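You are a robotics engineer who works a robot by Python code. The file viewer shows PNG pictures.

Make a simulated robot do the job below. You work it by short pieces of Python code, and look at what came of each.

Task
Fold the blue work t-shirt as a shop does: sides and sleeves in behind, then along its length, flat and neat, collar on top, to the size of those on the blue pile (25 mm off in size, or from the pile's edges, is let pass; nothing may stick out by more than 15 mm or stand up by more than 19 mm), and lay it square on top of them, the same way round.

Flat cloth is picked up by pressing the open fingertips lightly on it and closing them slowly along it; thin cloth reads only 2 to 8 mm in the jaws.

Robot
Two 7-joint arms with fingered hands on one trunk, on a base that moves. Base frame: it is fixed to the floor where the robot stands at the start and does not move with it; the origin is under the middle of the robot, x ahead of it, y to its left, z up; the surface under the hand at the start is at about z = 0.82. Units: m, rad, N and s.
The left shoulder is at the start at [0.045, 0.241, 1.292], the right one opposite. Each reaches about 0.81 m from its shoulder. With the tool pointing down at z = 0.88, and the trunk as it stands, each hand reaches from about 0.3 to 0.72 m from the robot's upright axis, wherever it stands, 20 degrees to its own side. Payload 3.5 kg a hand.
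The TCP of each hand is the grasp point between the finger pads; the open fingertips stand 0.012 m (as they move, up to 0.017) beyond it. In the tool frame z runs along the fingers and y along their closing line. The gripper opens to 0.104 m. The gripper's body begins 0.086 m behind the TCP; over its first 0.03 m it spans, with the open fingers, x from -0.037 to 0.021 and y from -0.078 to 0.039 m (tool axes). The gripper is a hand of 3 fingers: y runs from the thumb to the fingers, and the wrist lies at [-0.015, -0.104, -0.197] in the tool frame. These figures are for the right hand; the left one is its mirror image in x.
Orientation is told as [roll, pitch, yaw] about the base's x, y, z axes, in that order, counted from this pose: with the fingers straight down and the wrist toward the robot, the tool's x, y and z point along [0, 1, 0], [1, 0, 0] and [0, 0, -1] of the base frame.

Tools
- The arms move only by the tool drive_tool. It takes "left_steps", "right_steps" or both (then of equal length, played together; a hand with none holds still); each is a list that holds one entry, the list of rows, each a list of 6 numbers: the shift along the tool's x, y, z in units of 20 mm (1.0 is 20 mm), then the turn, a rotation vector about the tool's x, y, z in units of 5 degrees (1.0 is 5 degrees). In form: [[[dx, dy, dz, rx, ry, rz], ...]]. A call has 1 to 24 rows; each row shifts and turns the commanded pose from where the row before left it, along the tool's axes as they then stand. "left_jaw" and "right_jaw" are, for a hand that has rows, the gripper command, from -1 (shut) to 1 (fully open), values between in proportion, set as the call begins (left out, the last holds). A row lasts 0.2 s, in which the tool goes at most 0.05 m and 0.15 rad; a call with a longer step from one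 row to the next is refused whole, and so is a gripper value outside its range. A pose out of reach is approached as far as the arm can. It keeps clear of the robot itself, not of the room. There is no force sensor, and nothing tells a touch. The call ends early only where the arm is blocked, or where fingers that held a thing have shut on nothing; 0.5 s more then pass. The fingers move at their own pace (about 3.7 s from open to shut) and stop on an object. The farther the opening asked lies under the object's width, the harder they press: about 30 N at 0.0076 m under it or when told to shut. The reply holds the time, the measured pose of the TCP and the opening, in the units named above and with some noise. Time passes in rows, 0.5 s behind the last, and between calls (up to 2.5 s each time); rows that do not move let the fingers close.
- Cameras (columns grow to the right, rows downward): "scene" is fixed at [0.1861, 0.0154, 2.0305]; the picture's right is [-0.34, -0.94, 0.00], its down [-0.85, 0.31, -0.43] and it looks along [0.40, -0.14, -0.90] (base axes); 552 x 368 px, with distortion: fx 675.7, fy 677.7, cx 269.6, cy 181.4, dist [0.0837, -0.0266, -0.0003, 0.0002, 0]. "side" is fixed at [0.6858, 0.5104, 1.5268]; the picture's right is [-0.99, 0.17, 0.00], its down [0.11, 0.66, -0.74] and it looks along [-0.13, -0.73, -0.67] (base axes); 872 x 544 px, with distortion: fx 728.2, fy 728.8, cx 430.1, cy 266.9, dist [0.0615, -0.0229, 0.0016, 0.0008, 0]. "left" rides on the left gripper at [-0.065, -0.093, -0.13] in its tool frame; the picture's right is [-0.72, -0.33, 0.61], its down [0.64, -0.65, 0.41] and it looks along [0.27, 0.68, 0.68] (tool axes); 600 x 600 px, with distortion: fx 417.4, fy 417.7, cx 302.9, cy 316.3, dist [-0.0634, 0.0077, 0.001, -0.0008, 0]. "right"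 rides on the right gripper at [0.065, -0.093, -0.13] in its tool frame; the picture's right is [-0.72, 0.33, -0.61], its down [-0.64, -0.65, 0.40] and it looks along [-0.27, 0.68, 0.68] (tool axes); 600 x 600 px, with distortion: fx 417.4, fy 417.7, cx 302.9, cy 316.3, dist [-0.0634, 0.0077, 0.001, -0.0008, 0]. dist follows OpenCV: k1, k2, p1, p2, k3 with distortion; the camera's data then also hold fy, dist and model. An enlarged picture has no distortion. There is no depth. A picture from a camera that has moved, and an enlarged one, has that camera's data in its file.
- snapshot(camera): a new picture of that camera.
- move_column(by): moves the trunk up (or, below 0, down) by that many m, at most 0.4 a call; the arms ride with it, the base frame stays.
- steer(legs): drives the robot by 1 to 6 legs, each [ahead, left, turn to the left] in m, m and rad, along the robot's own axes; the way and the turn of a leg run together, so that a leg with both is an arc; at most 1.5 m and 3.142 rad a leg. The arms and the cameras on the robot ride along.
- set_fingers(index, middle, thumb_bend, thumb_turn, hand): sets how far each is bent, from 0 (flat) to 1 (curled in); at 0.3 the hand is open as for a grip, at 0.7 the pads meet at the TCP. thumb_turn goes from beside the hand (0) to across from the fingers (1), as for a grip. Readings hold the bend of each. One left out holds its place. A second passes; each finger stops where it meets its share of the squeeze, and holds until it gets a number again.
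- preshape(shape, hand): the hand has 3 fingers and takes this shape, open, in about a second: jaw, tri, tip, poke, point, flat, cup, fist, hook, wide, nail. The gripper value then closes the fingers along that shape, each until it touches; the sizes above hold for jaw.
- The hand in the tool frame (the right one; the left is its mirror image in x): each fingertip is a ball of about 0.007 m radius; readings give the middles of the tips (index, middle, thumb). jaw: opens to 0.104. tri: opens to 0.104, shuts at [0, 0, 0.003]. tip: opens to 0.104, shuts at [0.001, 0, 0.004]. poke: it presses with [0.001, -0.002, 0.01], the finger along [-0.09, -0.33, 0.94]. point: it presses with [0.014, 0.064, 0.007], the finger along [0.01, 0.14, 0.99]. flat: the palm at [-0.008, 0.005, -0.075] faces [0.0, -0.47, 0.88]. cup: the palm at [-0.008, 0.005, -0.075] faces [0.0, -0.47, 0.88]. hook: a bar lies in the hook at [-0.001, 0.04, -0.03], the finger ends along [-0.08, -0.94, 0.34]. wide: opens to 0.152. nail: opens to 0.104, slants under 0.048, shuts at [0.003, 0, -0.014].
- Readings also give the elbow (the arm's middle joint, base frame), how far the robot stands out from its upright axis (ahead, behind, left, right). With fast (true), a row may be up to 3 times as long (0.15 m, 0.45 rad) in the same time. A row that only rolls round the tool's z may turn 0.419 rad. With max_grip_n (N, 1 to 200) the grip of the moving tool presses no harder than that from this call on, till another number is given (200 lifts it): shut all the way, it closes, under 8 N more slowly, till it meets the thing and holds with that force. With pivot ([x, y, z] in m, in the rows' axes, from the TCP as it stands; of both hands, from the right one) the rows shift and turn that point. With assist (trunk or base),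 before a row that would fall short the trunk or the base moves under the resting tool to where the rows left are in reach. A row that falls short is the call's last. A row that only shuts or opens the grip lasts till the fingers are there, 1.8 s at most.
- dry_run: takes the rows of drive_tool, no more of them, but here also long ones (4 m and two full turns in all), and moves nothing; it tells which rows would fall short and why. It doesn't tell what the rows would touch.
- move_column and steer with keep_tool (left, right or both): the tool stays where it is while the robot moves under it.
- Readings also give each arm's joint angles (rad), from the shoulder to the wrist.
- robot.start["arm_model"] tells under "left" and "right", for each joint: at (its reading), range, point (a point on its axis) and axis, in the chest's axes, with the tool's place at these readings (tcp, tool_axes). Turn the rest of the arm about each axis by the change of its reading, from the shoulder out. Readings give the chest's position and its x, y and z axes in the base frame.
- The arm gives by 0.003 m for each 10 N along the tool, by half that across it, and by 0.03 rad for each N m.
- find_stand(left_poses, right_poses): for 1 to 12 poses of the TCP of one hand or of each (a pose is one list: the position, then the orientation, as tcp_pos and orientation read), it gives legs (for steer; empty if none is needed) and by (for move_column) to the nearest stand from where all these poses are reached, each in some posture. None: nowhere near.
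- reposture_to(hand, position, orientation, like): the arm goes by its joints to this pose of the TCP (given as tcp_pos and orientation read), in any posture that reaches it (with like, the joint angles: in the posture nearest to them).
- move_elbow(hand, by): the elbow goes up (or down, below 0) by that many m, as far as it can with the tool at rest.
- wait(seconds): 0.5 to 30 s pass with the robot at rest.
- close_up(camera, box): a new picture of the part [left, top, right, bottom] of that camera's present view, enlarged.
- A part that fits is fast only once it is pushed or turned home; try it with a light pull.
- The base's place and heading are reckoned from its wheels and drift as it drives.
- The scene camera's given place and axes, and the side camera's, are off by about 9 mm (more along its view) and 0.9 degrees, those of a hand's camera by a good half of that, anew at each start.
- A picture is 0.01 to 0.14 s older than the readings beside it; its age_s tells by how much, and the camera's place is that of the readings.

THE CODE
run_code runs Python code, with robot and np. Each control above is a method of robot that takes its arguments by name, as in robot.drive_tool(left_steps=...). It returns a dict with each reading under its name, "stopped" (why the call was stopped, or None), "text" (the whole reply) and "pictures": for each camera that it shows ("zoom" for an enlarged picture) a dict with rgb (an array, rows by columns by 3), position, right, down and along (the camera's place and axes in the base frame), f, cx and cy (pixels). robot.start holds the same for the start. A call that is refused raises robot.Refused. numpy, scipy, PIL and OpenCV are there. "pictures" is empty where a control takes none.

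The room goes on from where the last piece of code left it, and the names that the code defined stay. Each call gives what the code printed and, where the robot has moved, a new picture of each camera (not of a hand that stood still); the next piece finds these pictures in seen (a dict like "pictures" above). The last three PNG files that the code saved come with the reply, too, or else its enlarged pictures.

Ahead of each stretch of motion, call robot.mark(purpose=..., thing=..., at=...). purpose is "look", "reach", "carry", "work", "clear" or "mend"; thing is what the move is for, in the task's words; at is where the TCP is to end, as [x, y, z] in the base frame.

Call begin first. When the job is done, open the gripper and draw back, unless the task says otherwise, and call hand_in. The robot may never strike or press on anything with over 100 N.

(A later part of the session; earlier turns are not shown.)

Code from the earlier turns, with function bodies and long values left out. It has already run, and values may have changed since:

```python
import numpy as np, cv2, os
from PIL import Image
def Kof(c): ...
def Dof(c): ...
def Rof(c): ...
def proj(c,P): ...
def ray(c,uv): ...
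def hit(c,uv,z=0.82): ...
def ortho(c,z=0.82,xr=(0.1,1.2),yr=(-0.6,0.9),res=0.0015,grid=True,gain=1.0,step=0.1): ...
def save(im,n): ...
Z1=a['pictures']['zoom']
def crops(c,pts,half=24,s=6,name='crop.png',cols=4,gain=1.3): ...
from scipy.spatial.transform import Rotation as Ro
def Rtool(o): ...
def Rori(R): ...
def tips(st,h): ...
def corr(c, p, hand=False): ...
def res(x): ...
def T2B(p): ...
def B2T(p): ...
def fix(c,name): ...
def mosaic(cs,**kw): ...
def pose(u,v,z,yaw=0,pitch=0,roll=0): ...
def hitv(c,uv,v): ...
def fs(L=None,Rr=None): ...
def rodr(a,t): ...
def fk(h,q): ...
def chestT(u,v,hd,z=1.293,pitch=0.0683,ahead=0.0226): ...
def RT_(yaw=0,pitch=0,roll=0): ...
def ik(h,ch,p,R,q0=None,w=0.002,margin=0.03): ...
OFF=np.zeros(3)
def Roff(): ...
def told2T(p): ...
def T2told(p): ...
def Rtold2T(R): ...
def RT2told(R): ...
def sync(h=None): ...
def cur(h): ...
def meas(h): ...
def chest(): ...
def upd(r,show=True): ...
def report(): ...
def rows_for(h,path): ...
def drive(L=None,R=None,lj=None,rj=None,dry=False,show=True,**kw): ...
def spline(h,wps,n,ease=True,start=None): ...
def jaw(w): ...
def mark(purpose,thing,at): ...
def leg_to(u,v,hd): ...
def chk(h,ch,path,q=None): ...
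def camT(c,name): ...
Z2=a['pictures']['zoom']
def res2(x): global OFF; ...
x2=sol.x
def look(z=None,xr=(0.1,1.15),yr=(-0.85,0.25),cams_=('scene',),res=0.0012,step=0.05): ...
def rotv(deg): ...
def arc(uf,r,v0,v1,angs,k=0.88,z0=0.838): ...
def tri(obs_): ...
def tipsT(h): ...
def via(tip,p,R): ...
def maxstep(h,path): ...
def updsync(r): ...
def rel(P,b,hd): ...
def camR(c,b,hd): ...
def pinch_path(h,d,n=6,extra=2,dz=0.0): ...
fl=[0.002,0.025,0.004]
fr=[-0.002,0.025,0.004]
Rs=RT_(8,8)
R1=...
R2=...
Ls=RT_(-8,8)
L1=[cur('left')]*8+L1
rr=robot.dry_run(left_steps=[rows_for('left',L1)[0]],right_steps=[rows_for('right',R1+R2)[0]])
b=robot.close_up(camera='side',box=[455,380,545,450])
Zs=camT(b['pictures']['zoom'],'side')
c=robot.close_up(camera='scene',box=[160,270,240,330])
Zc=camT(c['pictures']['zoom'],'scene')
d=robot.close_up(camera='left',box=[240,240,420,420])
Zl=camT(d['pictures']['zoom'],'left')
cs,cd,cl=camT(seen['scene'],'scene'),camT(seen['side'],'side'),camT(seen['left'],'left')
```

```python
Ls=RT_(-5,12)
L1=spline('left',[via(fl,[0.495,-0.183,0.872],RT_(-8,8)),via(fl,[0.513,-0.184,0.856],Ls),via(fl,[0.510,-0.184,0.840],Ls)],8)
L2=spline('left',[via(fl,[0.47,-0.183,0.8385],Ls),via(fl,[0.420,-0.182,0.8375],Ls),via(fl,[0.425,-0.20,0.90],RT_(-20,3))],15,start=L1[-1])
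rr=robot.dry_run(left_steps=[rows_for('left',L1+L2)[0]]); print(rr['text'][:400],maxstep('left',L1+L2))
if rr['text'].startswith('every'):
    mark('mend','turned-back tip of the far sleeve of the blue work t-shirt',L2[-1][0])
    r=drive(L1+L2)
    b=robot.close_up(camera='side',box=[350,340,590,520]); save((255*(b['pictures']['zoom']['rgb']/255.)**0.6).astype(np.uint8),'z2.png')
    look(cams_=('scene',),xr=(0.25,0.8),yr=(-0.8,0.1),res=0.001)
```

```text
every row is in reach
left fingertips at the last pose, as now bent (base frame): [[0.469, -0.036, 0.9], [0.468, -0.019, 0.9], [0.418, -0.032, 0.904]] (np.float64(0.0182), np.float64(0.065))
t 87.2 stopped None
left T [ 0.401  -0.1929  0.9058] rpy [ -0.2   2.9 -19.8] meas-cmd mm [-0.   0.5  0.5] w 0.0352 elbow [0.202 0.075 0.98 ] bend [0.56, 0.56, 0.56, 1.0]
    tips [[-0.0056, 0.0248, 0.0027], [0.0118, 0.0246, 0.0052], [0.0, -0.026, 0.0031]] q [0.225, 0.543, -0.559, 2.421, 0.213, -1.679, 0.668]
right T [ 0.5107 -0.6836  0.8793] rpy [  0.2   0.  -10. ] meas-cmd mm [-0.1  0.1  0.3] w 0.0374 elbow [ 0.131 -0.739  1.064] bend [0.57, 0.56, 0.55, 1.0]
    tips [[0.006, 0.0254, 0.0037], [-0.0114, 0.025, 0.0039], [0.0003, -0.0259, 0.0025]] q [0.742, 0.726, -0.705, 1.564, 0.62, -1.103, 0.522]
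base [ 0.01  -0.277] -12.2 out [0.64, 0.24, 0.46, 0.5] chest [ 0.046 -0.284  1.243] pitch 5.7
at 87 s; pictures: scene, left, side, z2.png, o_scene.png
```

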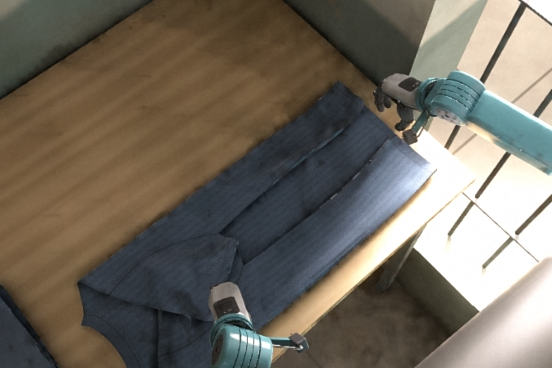

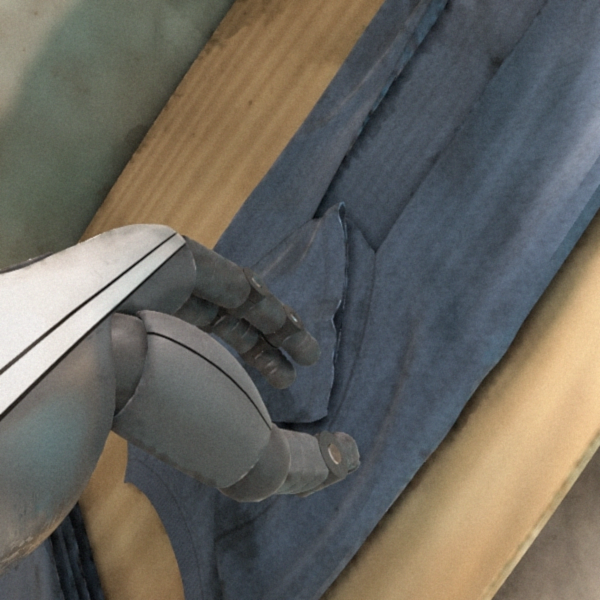

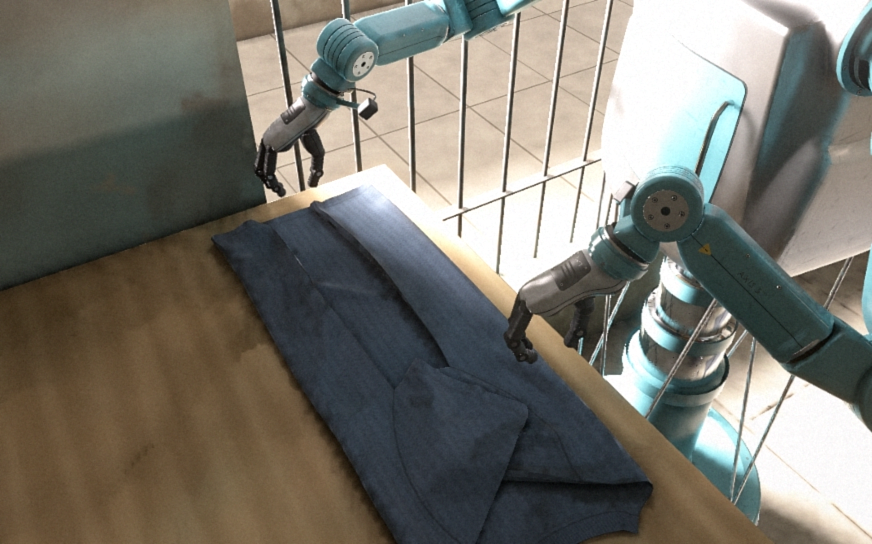

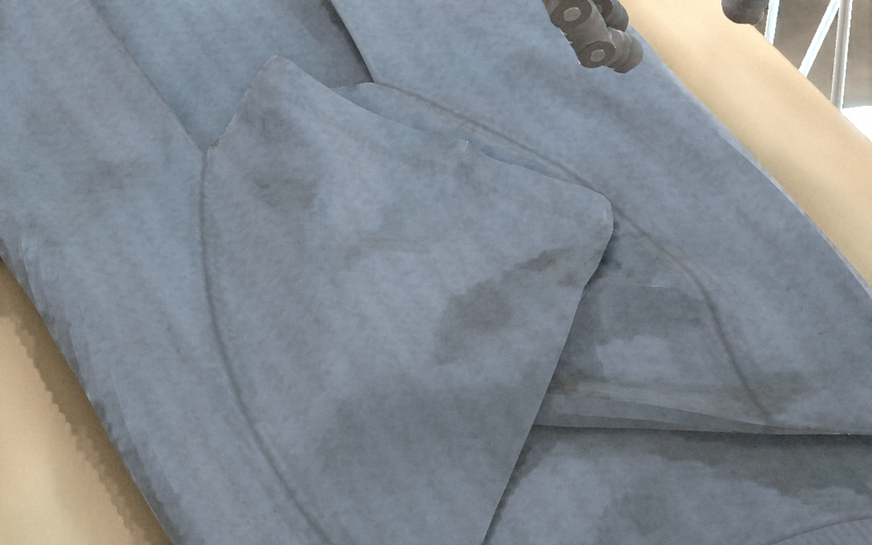

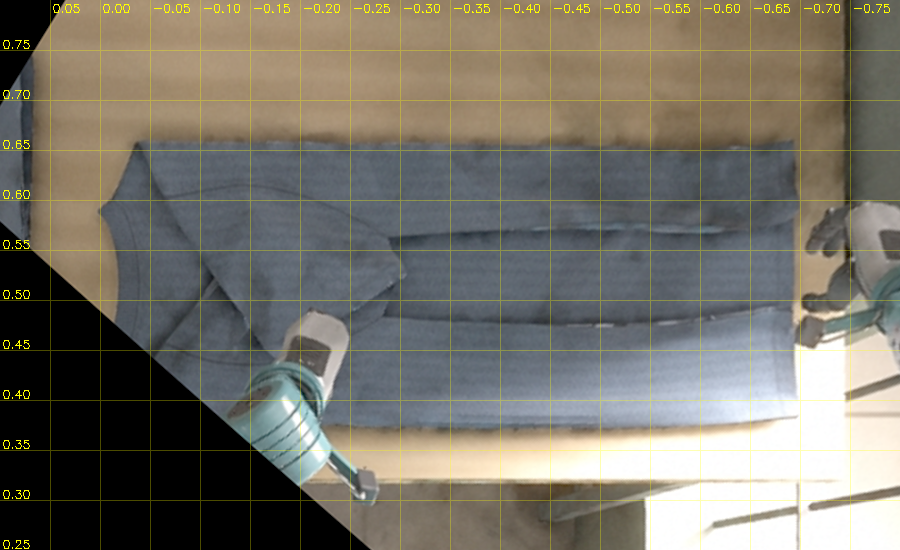

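```python
fs_=sorted(os.listdir('pics')); print([f for f in fs_ if 'left' in f])
im=Image.open('pics/'+[f for f in fs_ if 'left' in f][5]); print(im.info)
```

```text
['000_left.json', '000_left.png', '001_left.json', '001_left.png', '012_left.json', '012_left.png', '031_left.json', '031_left.png', '033_left.json', '033_left.png', '037_left.json', '037_left.png', '039_left.json', '039_left.png', '041_left.json', '041_left.png', '045_left.json', '045_left.png', '048_left.json', '048_left.png', '053_left.json', '053_left.png', '060_left.json', '060_left.png', '062_left.json', '062_left.png', '069_left.json', '069_left.png', '071_left.json', '071_left.png', '075_left.json', '075_left.png', '077_left.json', '077_left.png', '079_left.json', '079_left.png', '085_left.json', '085_left.png', '089_left.json', '089_left.png', '093_left.json', '093_left.png', '097_left.json', '097_left.png', '100_left.json', '100_left.png', '104_left.json', '104_left.png', '107_left.json', '107_left.png', '111_left.json', '111_left.png', '115_left.json', '115_left.png', '118_left.json', '118_left.png', '123_left.json', '123_left.png', '130_left.json', '130_left.png', '136_left.json', '136_left.png', '144_left.json', '144_left.png']
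{}
at 87 s; pictures: none, as the robot has not moved
```

```python
import json
def loadpic(n):
    j=json.load(open('pics/%s.json'%n)); d=dict(j); d['rgb']=np.array(Image.open('pics/%s.png'%n).convert('RGB')); return d
p=loadpic('045_left'); print({k:v for k,v in p.items() if k!='rgb'})
c=camT(p,'left')
for uv in [(190,470),(230,590),(215,455),(262,595),(450,165)]:
    print(uv,[np.round(hit(c,uv,z)[0],2).tolist() for z in (0,0.3,0.6)])
save((255*(p['rgb']/255.)**0.5).astype(np.uint8),'z1.png')
```

```text
{'position': [0.3075, -0.0964, 0.9634], 'right': [-0.1976, -0.7617, -0.6171], 'down': [-0.748, 0.5241, -0.4073], 'along': [0.6336, 0.3811, -0.6733], 'f': 417.4, 'cx': 302.9, 'cy': 316.3, 'fy': 417.7, 'dist': [-0.0634, 0.0077, 0.001, -0.0008, 0], 'model': 'radial', 'age_s': 0.024}
(190, 470) [[1.23, 0.65, 0.0], [0.93, 0.38, 0.3], [0.62, 0.12, 0.6]]
(230, 590) [[0.8, 0.66, 0.0], [0.63, 0.39, 0.3], [0.46, 0.12, 0.6]]
(215, 455) [[1.19, 0.53, 0.0], [0.89, 0.3, 0.3], [0.6, 0.07, 0.6]]
(262, 595) [[0.72, 0.57, 0.0], [0.57, 0.33, 0.3], [0.43, 0.09, 0.6]]
(450, 165) [[1.21, -0.7, 0.0], [0.91, -0.55, 0.3], [0.61, -0.4, 0.6]]
at 87 s; pictures: z1.png
```

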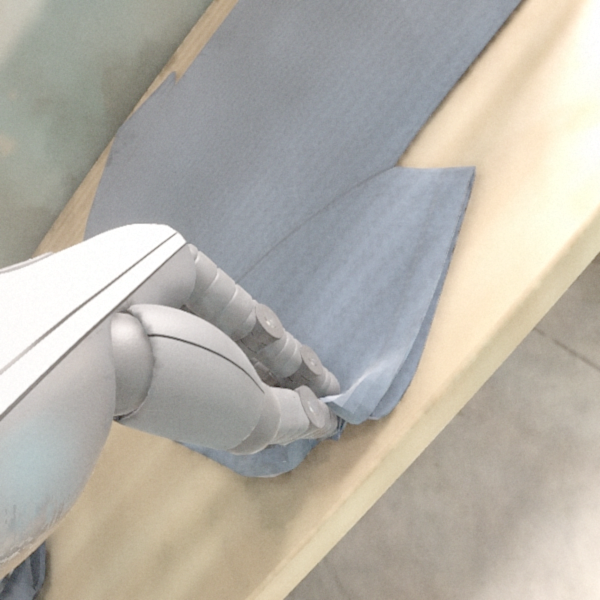

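```python
p=loadpic('048_left'); c=camT(p,'left')
for uv in [(190,470),(230,590),(215,455),(262,595),(450,165)]:
    print(uv,[np.round(hit(c,uv,z)[0],2).tolist() for z in (0,0.3,0.6)])
save((255*(p['rgb']/255.)**0.5).astype(np.uint8),'z1.png')
save(ortho(c,z=0,xr=(0.0,1.3),yr=(-0.9,0.9),res=0.002,gain=2),'z2.png')
```

```text
(190, 470) [[1.09, 0.68, 0.0], [0.79, 0.42, 0.3], [0.48, 0.15, 0.6]]
(230, 590) [[0.64, 0.7, 0.0], [0.47, 0.43, 0.3], [0.3, 0.16, 0.6]]
(215, 455) [[1.04, 0.55, 0.0], [0.75, 0.33, 0.3], [0.46, 0.1, 0.6]]
(262, 595) [[0.56, 0.6, 0.0], [0.41, 0.36, 0.3], [0.27, 0.12, 0.6]]
(450, 165) [[1.06, -0.71, 0.0], [0.77, -0.56, 0.3], [0.47, -0.41, 0.6]]
at 87 s; pictures: z1.png, z2.png
```

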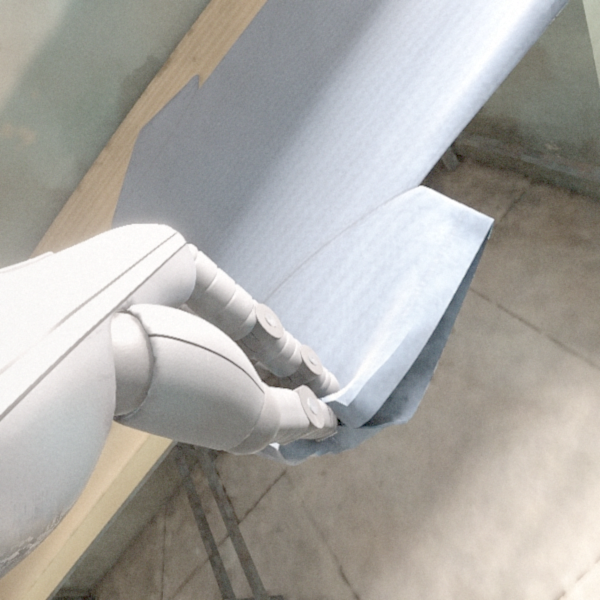

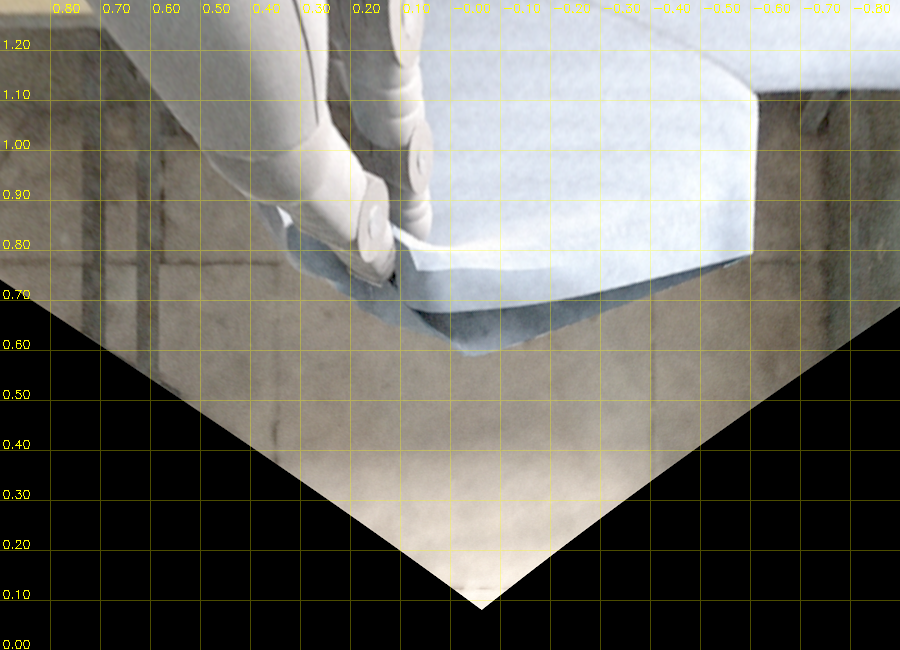

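```python
def chestZ(u,v,hd,z):
    k=(1.293-z)/0.09; return chestT(u,v,hd,z,pitch=np.radians(3.9+3.5*k),ahead=0.026+0.021*k)
def score(h,ch,poses,q=None):
    worst=0;minclr=9;q4=[];mm=9
    for p,R in poses:
        q,e,pts=ik(h,ch,p,R,q,w=0.001,margin=0.08); worst=max(worst,e); q4.append(q[3])
        cam=np.array(p)+R@np.array([0.065*(1 if h=='right' else -1),-0.093,-0.13])
        for P,r_ in ((pts[5],0.05),(pts[6],0.05),(cam,0.025),((pts[3]+pts[5])/2,0.045)):
            c=ch[1].T@(P-ch[0]); d=np.abs(c-[-0.01,0,-0.15])-[0.15,0.17,0.25]
            minclr=min(minclr,np.linalg.norm(np.maximum(d,0))+min(d.max(),0)-r_)
    return worst,minclr,min(q4),max(q4)
def search(Lp,Rp,us,vs,hds,z=1.243,top=12):
    out=[]
    for u in us:
        for v in vs:
            for hd in hds:
                ch=chestZ(u,v,hd,z); a=score('left',ch,Lp); 
                if a[0]>0.001: continue
                b=score('right',ch,Rp)
                if b[0]>0.001: continue
                m=min(a[1]*10,b[1]*10,a[2]-0.3,b[2]-0.3,2.5-a[3],2.5-b[3])
                out.append((round(m,2),u,v,hd,np.round(a[1:],2).tolist(),np.round(b[1:],2).tolist()))
    out.sort(reverse=True)
    for o in out[:top]: print(o)
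Lp=[([0.615,-0.655,0.835],RT_(-85)),([0.615,-0.60,0.98],RT_(-85,-15))]
Rp=[([0.43,-0.655,0.835],RT_(-70)),([0.43,-0.60,0.98],RT_(-70,-15))]
search(Lp,Rp,[0.04,0.08,0.12],[-0.35,-0.28,-0.21,-0.14],[-30,-40,-50,-60,-70])
```

```text
(np.float64(0.74), 0.12, -0.21, -60, [0.23, 1.05, 1.76], [0.1, 1.14, 1.62])
(np.float64(0.68), 0.08, -0.28, -50, [0.23, 0.98, 1.67], [0.07, 1.27, 1.62])
(np.float64(0.65), 0.08, -0.28, -60, [0.25, 1.27, 1.85], [0.08, 1.02, 1.44])
(np.float64(0.53), 0.12, -0.21, -70, [0.25, 1.32, 1.93], [0.1, 0.83, 1.44])
(np.float64(0.53), 0.08, -0.21, -60, [0.24, 0.86, 1.63], [0.11, 0.83, 1.4])
(np.float64(0.49), 0.12, -0.28, -60, [0.22, 1.42, 1.99], [0.05, 1.28, 1.66])
(np.float64(0.42), 0.04, -0.28, -50, [0.24, 0.72, 1.51], [0.1, 1.0, 1.4])
(np.float64(0.4), 0.12, -0.28, -50, [0.21, 1.17, 1.81], [0.04, 1.49, 1.81])
(np.float64(0.33), 0.12, -0.21, -50, [0.21, 0.63, 1.55], [0.1, 1.39, 1.8])
(np.float64(0.3), 0.12, -0.28, -40, [0.2, 0.81, 1.61], [0.03, 1.68, 1.97])
(np.float64(0.15), 0.08, -0.28, -40, [0.21, 0.45, 1.45], [0.06, 1.5, 1.79])
at 87 s; pictures: none, as the robot has not moved
```

```python
Le=[([0.615,-0.18,0.98],RT_(-85,-20)),([0.615,-0.075,0.86],RT_(-85,-30)),([0.615,-0.01,0.85],RT_(-85,8))]
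Re=[([0.43,-0.18,0.98],RT_(-70,-20)),([0.43,-0.075,0.86],RT_(-65,-30)),([0.43,-0.01,0.85],RT_(-55,8))]
print('end'); search(Le,Re,[0.0,0.05,0.10],[0.15,0.22,0.29,0.36],[-40,-50,-60,-70],top=10)
Lf=[([0.62,-0.32,0.84],RT_(-90)),([0.62,-0.25,1.0],RT_(-90))]
Rf=[([0.41,-0.32,0.84],RT_(-80)),([0.41,-0.25,1.0],RT_(-80))]
print('fold grip'); search(Lf,Rf,[0.05,0.10],[0.08,0.15,0.22],[-50,-60,-70],top=10)
```

```text
end
(np.float64(0.71), 0.1, 0.36, -60, [0.22, 1.01, 1.31], [0.1, 1.21, 1.27])
(np.float64(0.7), 0.1, 0.29, -50, [0.21, 1.13, 1.37], [0.07, 1.49, 1.64])
(np.float64(0.67), 0.05, 0.22, -40, [0.21, 0.97, 1.19], [0.07, 1.38, 1.66])
(np.float64(0.64), 0.1, 0.29, -60, [0.22, 1.41, 1.59], [0.06, 1.32, 1.43])
(np.float64(0.58), 0.05, 0.22, -50, [0.22, 1.28, 1.43], [0.06, 1.2, 1.45])
(np.float64(0.57), 0.05, 0.29, -50, [0.22, 0.87, 1.16], [0.09, 1.23, 1.37])
(np.float64(0.43), 0.1, 0.29, -40, [0.19, 0.73, 1.12], [0.07, 1.65, 1.84])
(np.float64(0.42), 0.05, 0.36, -60, [0.24, 0.72, 1.1], [0.12, 0.82, 0.93])
(np.float64(0.38), 0.1, 0.22, -50, [0.22, 1.49, 1.63], [0.04, 1.47, 1.71])
(np.float64(0.25), 0.1, 0.22, -40, [0.19, 1.22, 1.42], [0.02, 1.61, 1.89])
fold grip
(np.float64(0.78), 0.1, 0.08, -60, [0.25, 1.18, 1.72], [0.11, 1.16, 1.51])
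(np.float64(0.55), 0.1, 0.08, -50, [0.23, 0.85, 1.51], [0.13, 1.4, 1.69])
(np.float64(0.38), 0.1, 0.15, -60, [0.25, 0.68, 1.44], [0.15, 0.99, 1.43])
(np.float64(0.02), 0.05, 0.08, -50, [0.26, 0.32, 1.3], [0.15, 1.09, 1.42])
at 87 s; pictures: none, as the robot has not moved
```

```python
L=spline('left',[([0.59,-0.165,0.915],RT_(-35,0))],12)
R_=spline('right',[([0.432,-0.635,0.895],RT_(-66,0))],12)
rr=robot.dry_run(left_steps=[rows_for('left',L)[0]],right_steps=[rows_for('right',R_)[0]]); print(rr['text'][:100],maxstep('left',L),maxstep('right',R_))
if rr['text'].startswith('every'):
    mark('reach','hem of the blue work t-shirt',[0.432,-0.635,0.895])
    r=drive(L,R_,lj=jaw(0.049),rj=jaw(0.049))
    PL1=r['pictures']['left']; cPL1=camT(PL1,'left')
    lg=leg_to(0.10,-0.225,-59); print(lg)
    r=robot.steer(legs=[lg],keep_tool='right'); updsync(r)
```

```text
every row is in reach
left fingertips at the last pose, as now bent (base frame): [[0.632, 0.053, 0. (np.float64(0.0217), np.float64(0.03)) (np.float64(0.0106), np.float64(0.111))
t 90.1 stopped None
left T [ 0.5893 -0.1643  0.9149] rpy [ -0.2  -0.1 -35.1] meas-cmd mm [-0.7  0.7 -0.1] w 0.0485 elbow [0.296 0.067 1.03 ] bend [0.51, 0.51, 0.51, 1.0]
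    tips [[-0.0061, 0.0306, 0.0043], [0.0108, 0.0314, 0.0043], [-0.0001, -0.0325, 0.0031]] q [0.621, 0.579, -0.44, 1.733, 0.705, -1.297, 0.091]
right T [ 0.4317 -0.6341  0.8953] rpy [  0.2   0.2 -66. ] meas-cmd mm [-0.3  0.9  0.3] w 0.0488 elbow [ 0.142 -0.68   1.016] bend [0.51, 0.51, 0.52, 1.0]
    tips [[0.0062, 0.0313, 0.0042], [-0.0113, 0.0306, 0.0043], [0.0004, -0.0329, 0.0029]] q [0.628, 0.492, -0.691, 1.871, 0.056, -1.955, 1.489]
base [ 0.01  -0.277] -12.2 out [0.61, 0.24, 0.47, 0.44] chest [ 0.045 -0.284  1.244] pitch 5.7
Traceback (most recent call last):
  File "code63", line 8, in <module>
    PL1=r['pictures']['left']; cPL1=camT(PL1,'left')
        ~~~~~~~~~~~~~^^^^^^^^
KeyError: 'left'
at 90 s; pictures: scene, right, left, side
```

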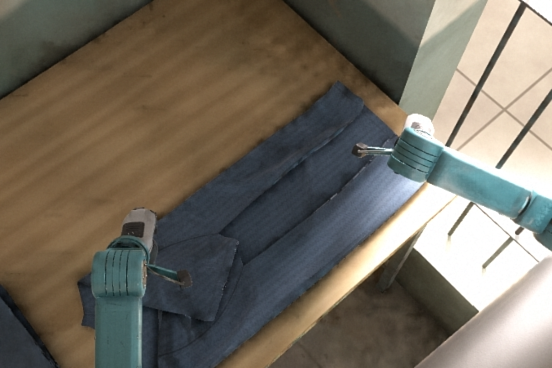

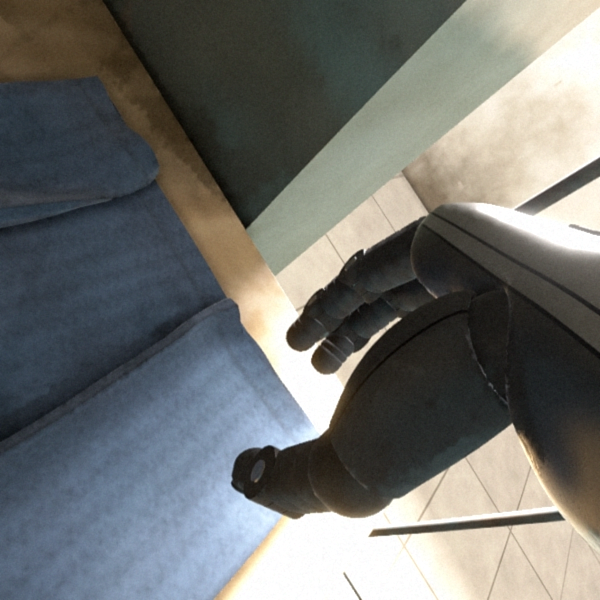

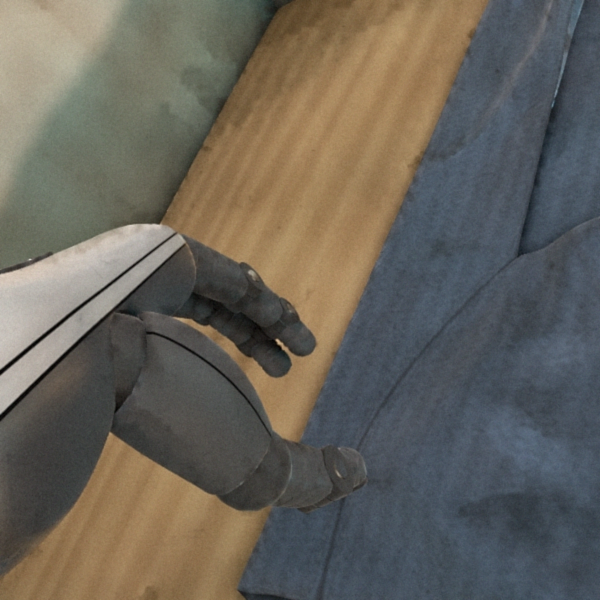

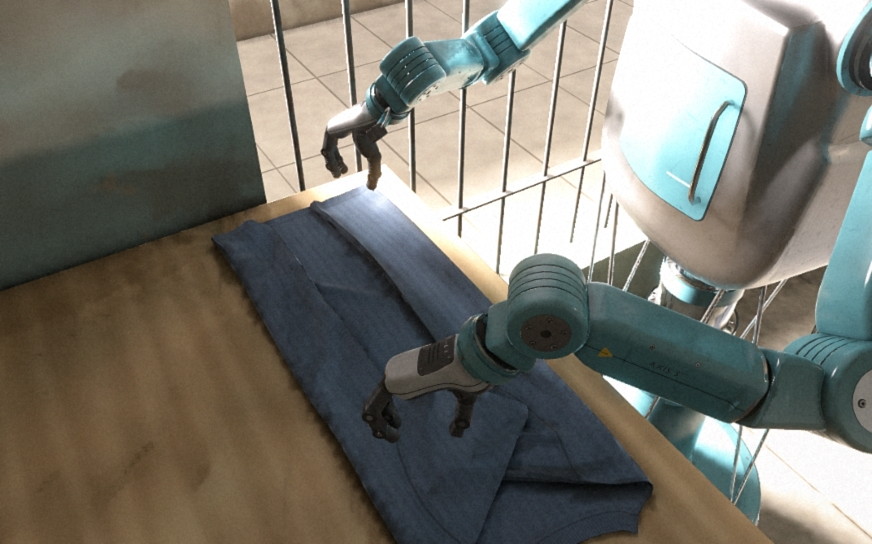

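```python
lg=leg_to(0.11,-0.225,-57); print(lg)
mark('reach','hem of the blue work t-shirt',[0.60,-0.553,0.915])
r=robot.steer(legs=[lg],keep_tool='right'); updsync(r)
```

```text
[0.05447909304118417, 0.10202507888447387, -0.7824659081944642]
t 96.9 stopped None
left T [ 0.6028 -0.5514  0.9149] rpy [ -0.2  -0.1 -79.7] meas-cmd mm [0. 0. 0.] w 0.0485 elbow [ 0.556 -0.181  1.03 ] bend [0.51, 0.51, 0.51, 1.0]
    tips [[-0.0061, 0.0306, 0.0043], [0.0108, 0.0314, 0.0043], [-0.0001, -0.0325, 0.0031]] q [0.623, 0.579, -0.442, 1.733, 0.703, -1.299, 0.093]
right T [ 0.4349 -0.6335  0.8948] rpy [ -0.1   0.1 -66.1] meas-cmd mm [0. 0. 0.] w 0.0488 elbow [ 0.104 -0.564  1.043] bend [0.51, 0.51, 0.52, 1.0]
    tips [[0.0062, 0.0313, 0.0042], [-0.0113, 0.0306, 0.0043], [0.0004, -0.0329, 0.0029]] q [0.901, -0.073, -1.072, 1.384, 0.061, -1.613, 1.194]
base [ 0.113 -0.229] -56.9 out [0.61, 0.24, 0.47, 0.3] chest [ 0.132 -0.254  1.243] pitch 5.7
at 97 s; pictures: scene, left, side
```

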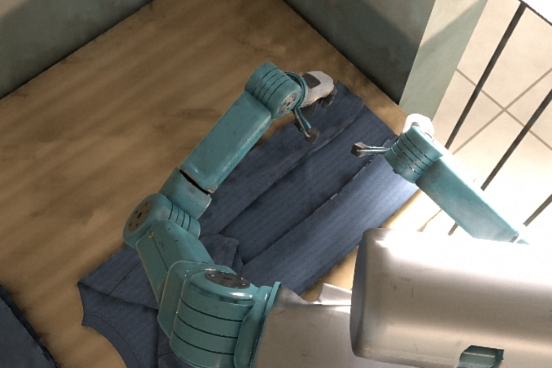

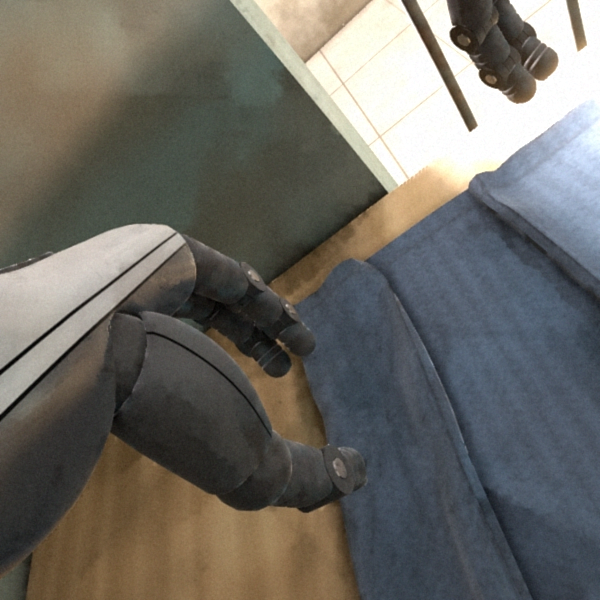

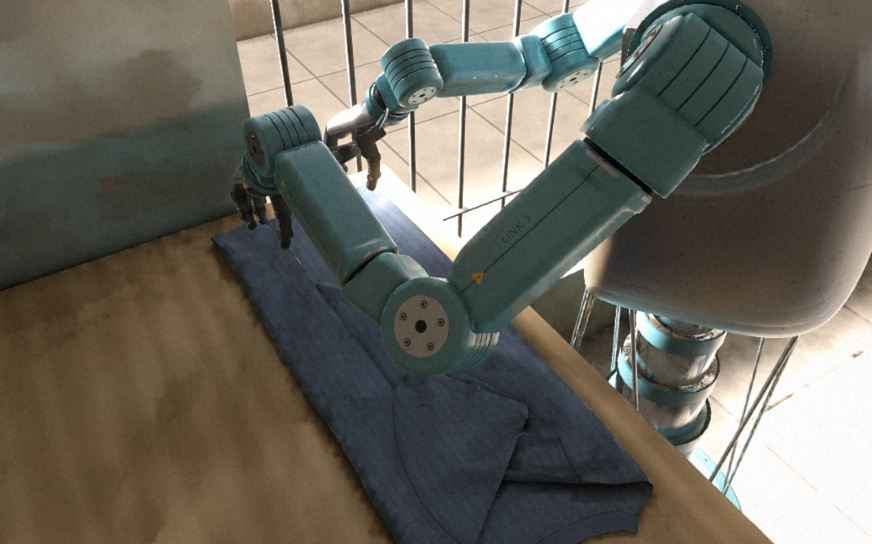

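```python
pr=robot.snapshot(camera='right')['pictures']['right']
kw=dict(z=0.826,xr=(0.3,0.75),yr=(-0.78,-0.45),res=0.0007,gain=1.5,step=0.05)
save(np.hstack([ortho(camT(seen['left'],'left'),**kw),ortho(camT(pr,'right'),**kw),ortho(camT(loadpic(sorted(f[:-4] for f in os.listdir('pics') if f.endswith('scene.png'))[-4]),'scene'),**kw)]),'z1.png')
```

```text
at 97 s; pictures: z1.png
```

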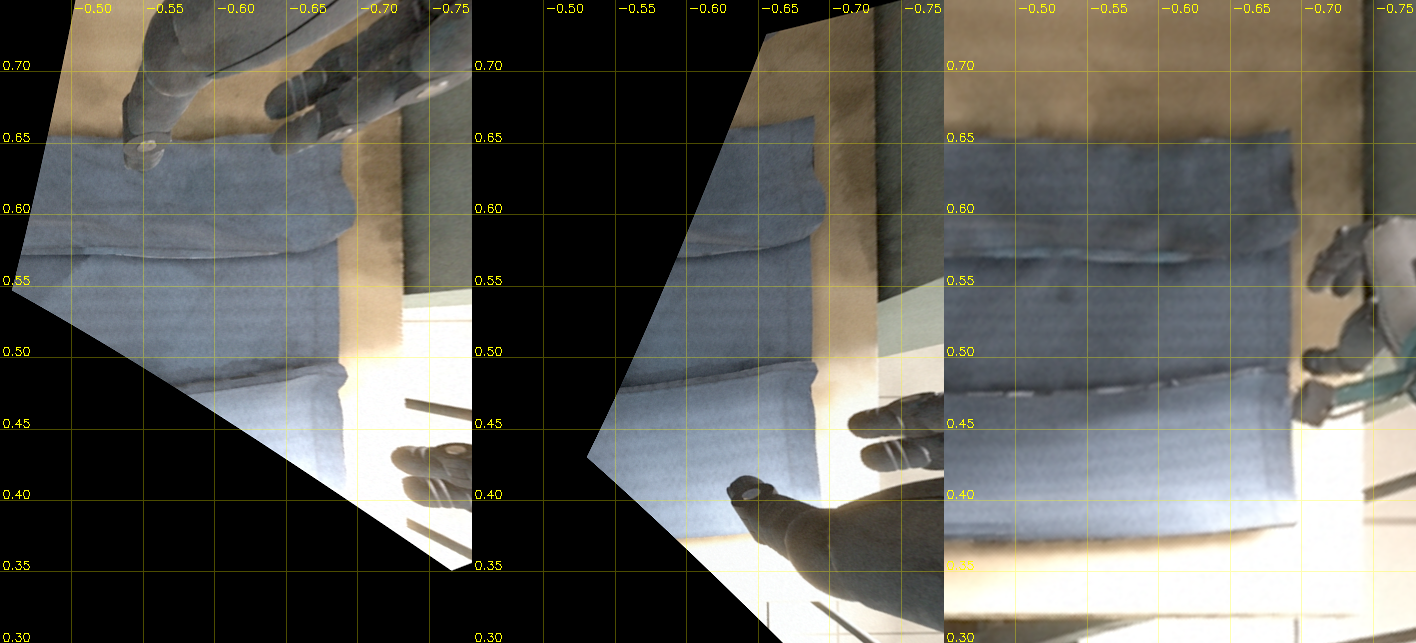

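```python
OFF[0]-=0.003; OFF[1]-=0.002
gL=np.array([0.617,-0.650]); gR=np.array([0.428,-0.650]); RL=RT_(-88); RR=RT_(-78)
L=spline('left',[([0.615,-0.640,0.875],RT_(-87)),([*gL,0.850],RL),([*gL,0.8322],RL)],11)
R_=spline('right',[([*gR,0.855],RR),([*gR,0.8322],RR)],11)
rr=robot.dry_run(left_steps=[rows_for('left',L)[0]],right_steps=[rows_for('right',R_)[0]]); print(rr['text'][:200],maxstep('left',L),maxstep('right',R_))
if rr['text'].startswith('every'):
    mark('reach','hem of the blue work t-shirt',[*gL,0.8322])
    r=drive(L,R_); print(tipsT('left'),tipsT('right'))
```

```text
every row is in reach
left fingertips at the last pose, as now bent (base frame): [[0.822, -0.405, 0.828], [0.838, -0.399, 0.828], [0.802, -0.344, 0.829]]
right fingertips at the last pose, as now ben (np.float64(0.017), np.float64(0.023)) (np.float64(0.0079), np.float64(0.04))
t 99.6 stopped None
left T [ 0.6171 -0.6503  0.8357] rpy [ -0.1  -0.3 -87.7] meas-cmd mm [ 0.1 -0.3  3.5] w 0.0488 elbow [ 0.526 -0.285  1.049] bend [0.52, 0.51, 0.51, 1.0]
    tips [[-0.0061, 0.0306, 0.0043], [0.0109, 0.0307, 0.0047], [-0.0001, -0.0325, 0.0031]] q [0.874, 0.302, -0.557, 0.986, 0.789, -0.974, -0.342]
right T [ 0.4286 -0.65    0.8353] rpy [  0.   -0.3 -77.8] meas-cmd mm [ 0.6 -0.   3.1] w 0.0488 elbow [ 0.116 -0.581  1.071] bend [0.51, 0.52, 0.52, 1.0]
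    tips [[0.0062, 0.0313, 0.0042], [-0.0113, 0.0306, 0.0043], [0.0004, -0.0329, 0.0029]] q [1.049, -0.079, -1.4, 1.134, 0.267, -1.496, 1.602]
base [ 0.11  -0.231] -56.9 out [0.7, 0.24, 0.39, 0.3] chest [ 0.128 -0.255  1.243] pitch 5.7
[[ 0.61220464 -0.68117344  0.83156526]
 [ 0.62919404 -0.68058853  0.83113177]
 [ 0.61565182 -0.61787726  0.83243775]] [[ 0.4412804  -0.67932957  0.83125655]
 [ 0.4240293  -0.68235259  0.83115305]
 [ 0.42201272 -0.61780911  0.83223554]]
at 100 s; pictures: scene, right, left, side
```

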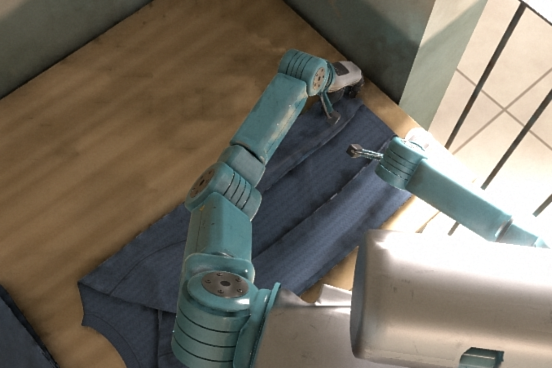

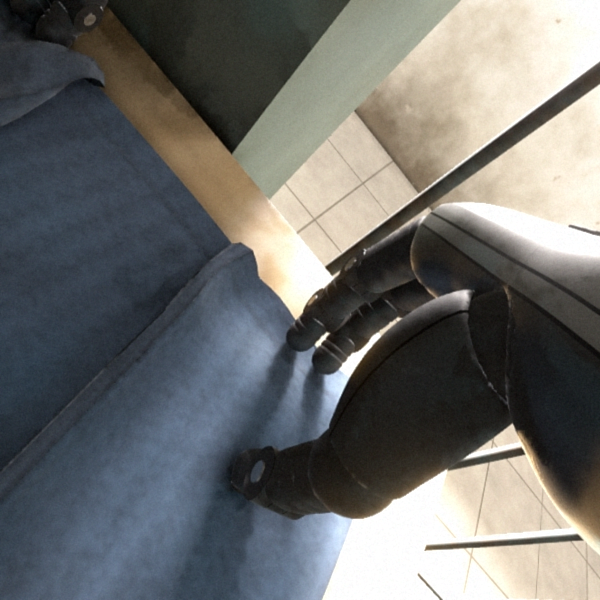

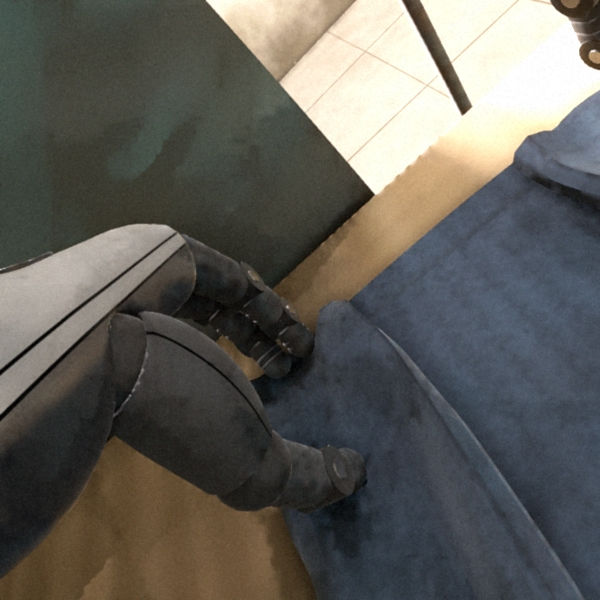

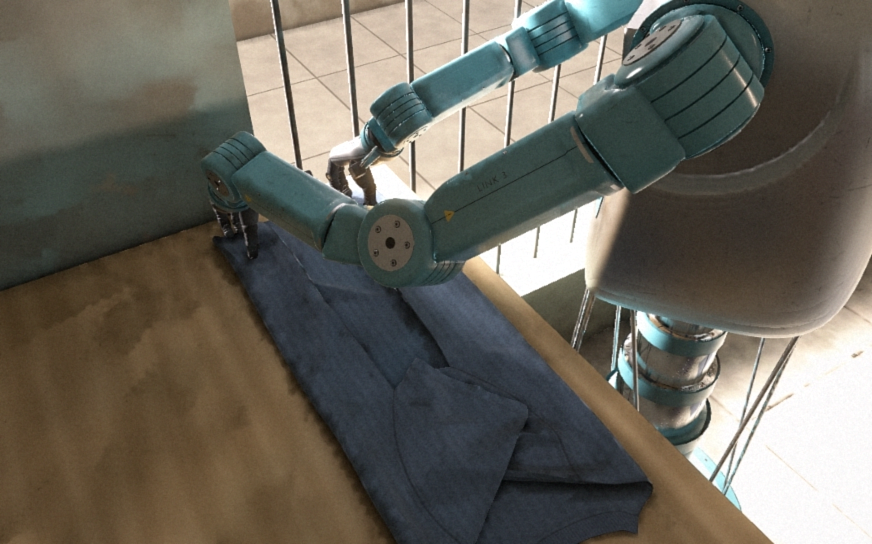

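```python
kw=dict(z=0.825,res=0.0003,gain=1.8,step=0.02,yr=(-0.73,-0.59))
o1=ortho(camT(seen['left'],'left'),xr=(0.54,0.69),**kw); o2=ortho(camT(seen['right'],'right'),xr=(0.36,0.51),**kw)
for o,h,x1 in ((o1,'left',0.69),(o2,'right',0.51)):
    for t in tipsT(h): cv2.circle(o,(int((-0.59-t[1])/0.0003),int((x1-t[0])/0.0003)),5,(255,0,0),-1)
n=min(len(o1),len(o2)); save(np.hstack([o1[:n],o2[:n]]),'z1.png')
```

```text
at 100 s; pictures: z1.png
```

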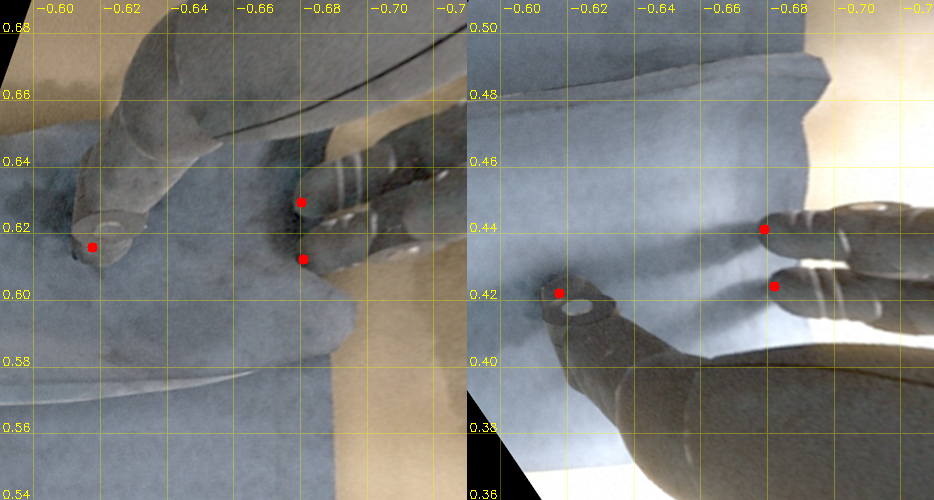

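```python
L=pinch_path('left',-0.021,n=8,extra=2,dz=0.0005); R_=pinch_path('right',-0.021,n=8,extra=2,dz=0.0005)
mark('reach','hem of the blue work t-shirt',L[-1][0])
r=drive(L,R_,lj=-1,rj=-1)
pL,pR=cur('left')[0],cur('right')[0]
def rotu(deg): return Ro.from_euler('x',np.radians(deg)).as_matrix()   # negative: fingers point toward -v, wrist toward +v
L=spline('left',[(pL+[0,0.004,0.025],rotu(-3)@RL),(pL+[0,0.018,0.07],rotu(-8)@RL)],6)
R_=spline('right',[(pR+[0,0.004,0.025],rotu(-3)@RR),(pR+[0,0.018,0.07],rotu(-8)@RR)],6)
print(np.round(L[-1][1][:,2],2))
mark('work','fold the blue work t-shirt along its length',L[-1][0])
r=drive(L,R_)
```

```text
t 102.2 stopped None
left T [ 0.6163 -0.6298  0.8363] rpy [ -0.1  -0.2 -87.7] meas-cmd mm [-0.  -0.8  3.6] w 0.0 elbow [ 0.531 -0.262  1.039] bend [0.69, 0.7, 0.7, 1.0]
    tips [[-0.0048, 0.0036, 0.0045], [0.0087, 0.004, 0.0054], [0.001, -0.0115, 0.0037]] q [0.808, 0.36, -0.545, 1.115, 0.787, -1.007, -0.302]
right T [ 0.424  -0.6303  0.8361] rpy [  0.   -0.3 -77.8] meas-cmd mm [ 0.4 -0.8  3.4] w 0.0 elbow [ 0.116 -0.584  1.074] bend [0.69, 0.7, 0.69, 1.0]
    tips [[0.0053, 0.0036, 0.0047], [-0.0107, 0.0049, 0.0048], [0.0003, -0.0125, 0.0038]] q [1.065, -0.07, -1.468, 1.203, 0.307, -1.539, 1.676]
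base [ 0.11  -0.231] -56.9 out [0.66, 0.24, 0.4, 0.3] chest [ 0.128 -0.255  1.243] pitch 5.7
[-0.   -0.14 -0.99]
t 104.1 stopped None
left T [ 0.6166 -0.6111  0.9031] rpy [ -0.2  -7.8 -88. ] meas-cmd mm [ 0.4 -0.1  0.4] w 0.0 elbow [ 0.549 -0.217  1.034] bend [0.69, 0.7, 0.7, 1.0]
    tips [[-0.0061, 0.0037, 0.0036], [0.0111, 0.0053, 0.0053], [0.001, -0.0115, 0.0037]] q [0.712, 0.494, -0.459, 1.457, 0.831, -1.066, -0.211]
right T [ 0.424  -0.6116  0.9031] rpy [ -1.8  -7.8 -77.7] meas-cmd mm [ 0.3 -0.2  0.4] w 0.0 elbow [ 0.13  -0.594  1.103] bend [0.69, 0.7, 0.68, 1.0]
    tips [[0.0059, 0.0042, 0.0046], [-0.0138, 0.0051, 0.0041], [0.0003, -0.0125, 0.0038]] q [1.187, -0.091, -1.545, 1.393, 0.328, -1.775, 1.763]
base [ 0.11  -0.231] -56.9 out [0.64, 0.24, 0.44, 0.3] chest [ 0.129 -0.256  1.243] pitch 5.7
at 104 s; pictures: scene, right, left, side
```

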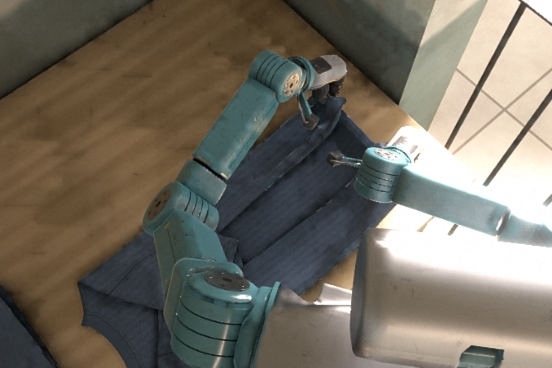

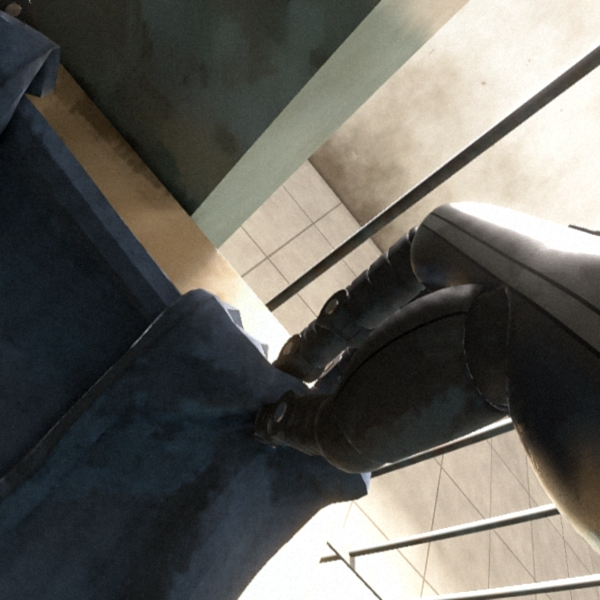

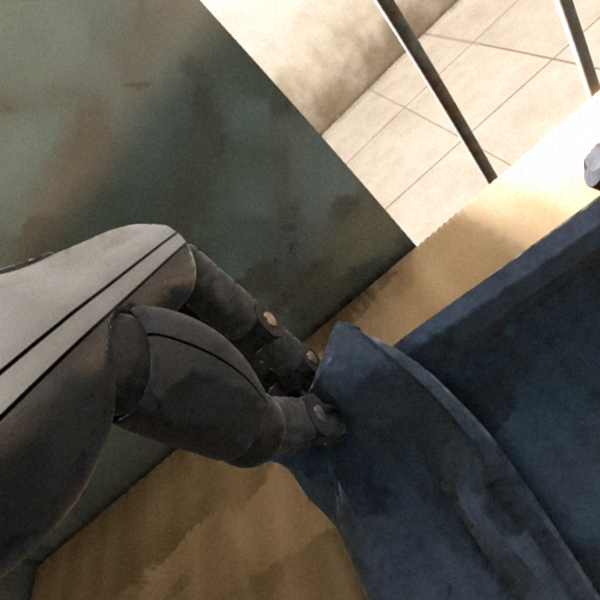

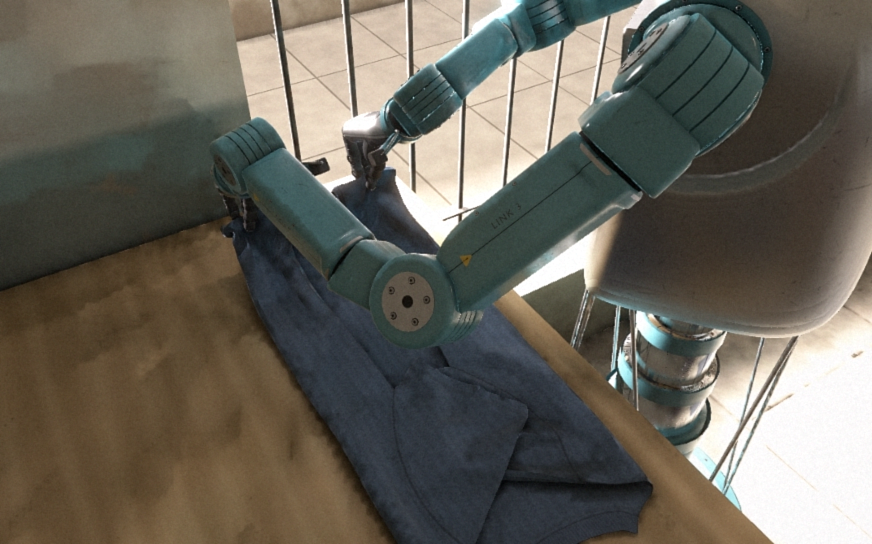

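```python
OFFnow=OFF.copy(); OFF1=x2[-3:].copy()
def camAt(pic,name,off):
    global OFF
    o=OFF; OFF=np.array(off,float); c=camT(pic,name); OFF=o; return c
cZ1=camAt(Z1,'left',[0,0,0]); cZ2=camAt(Z2,'left',OFF1)
for z in (0.84,0.85,0.86):
    kw=dict(z=z,xr=(0.38,0.82),yr=(0.02,0.42),res=0.001,gain=1.3,step=0.05)
    A=ortho(cZ1,**kw);B=ortho(cZ2,**kw)
    row=np.hstack([A,B]); 
    if z==0.84: rows=[row]
    else: rows.append(row)
save(np.vstack(rows),'z1.png')
def enh(im):
    g=cv2.cvtColor(im,cv2.COLOR_RGB2GRAY); return cv2.cvtColor(cv2.createCLAHE(3.0,(6,6)).apply(g),cv2.COLOR_GRAY2RGB)
save(np.hstack([enh(Z1['rgb']),enh(Z2['rgb'])]),'z2.png')
```

```text
at 104 s; pictures: z1.png, z2.png
```

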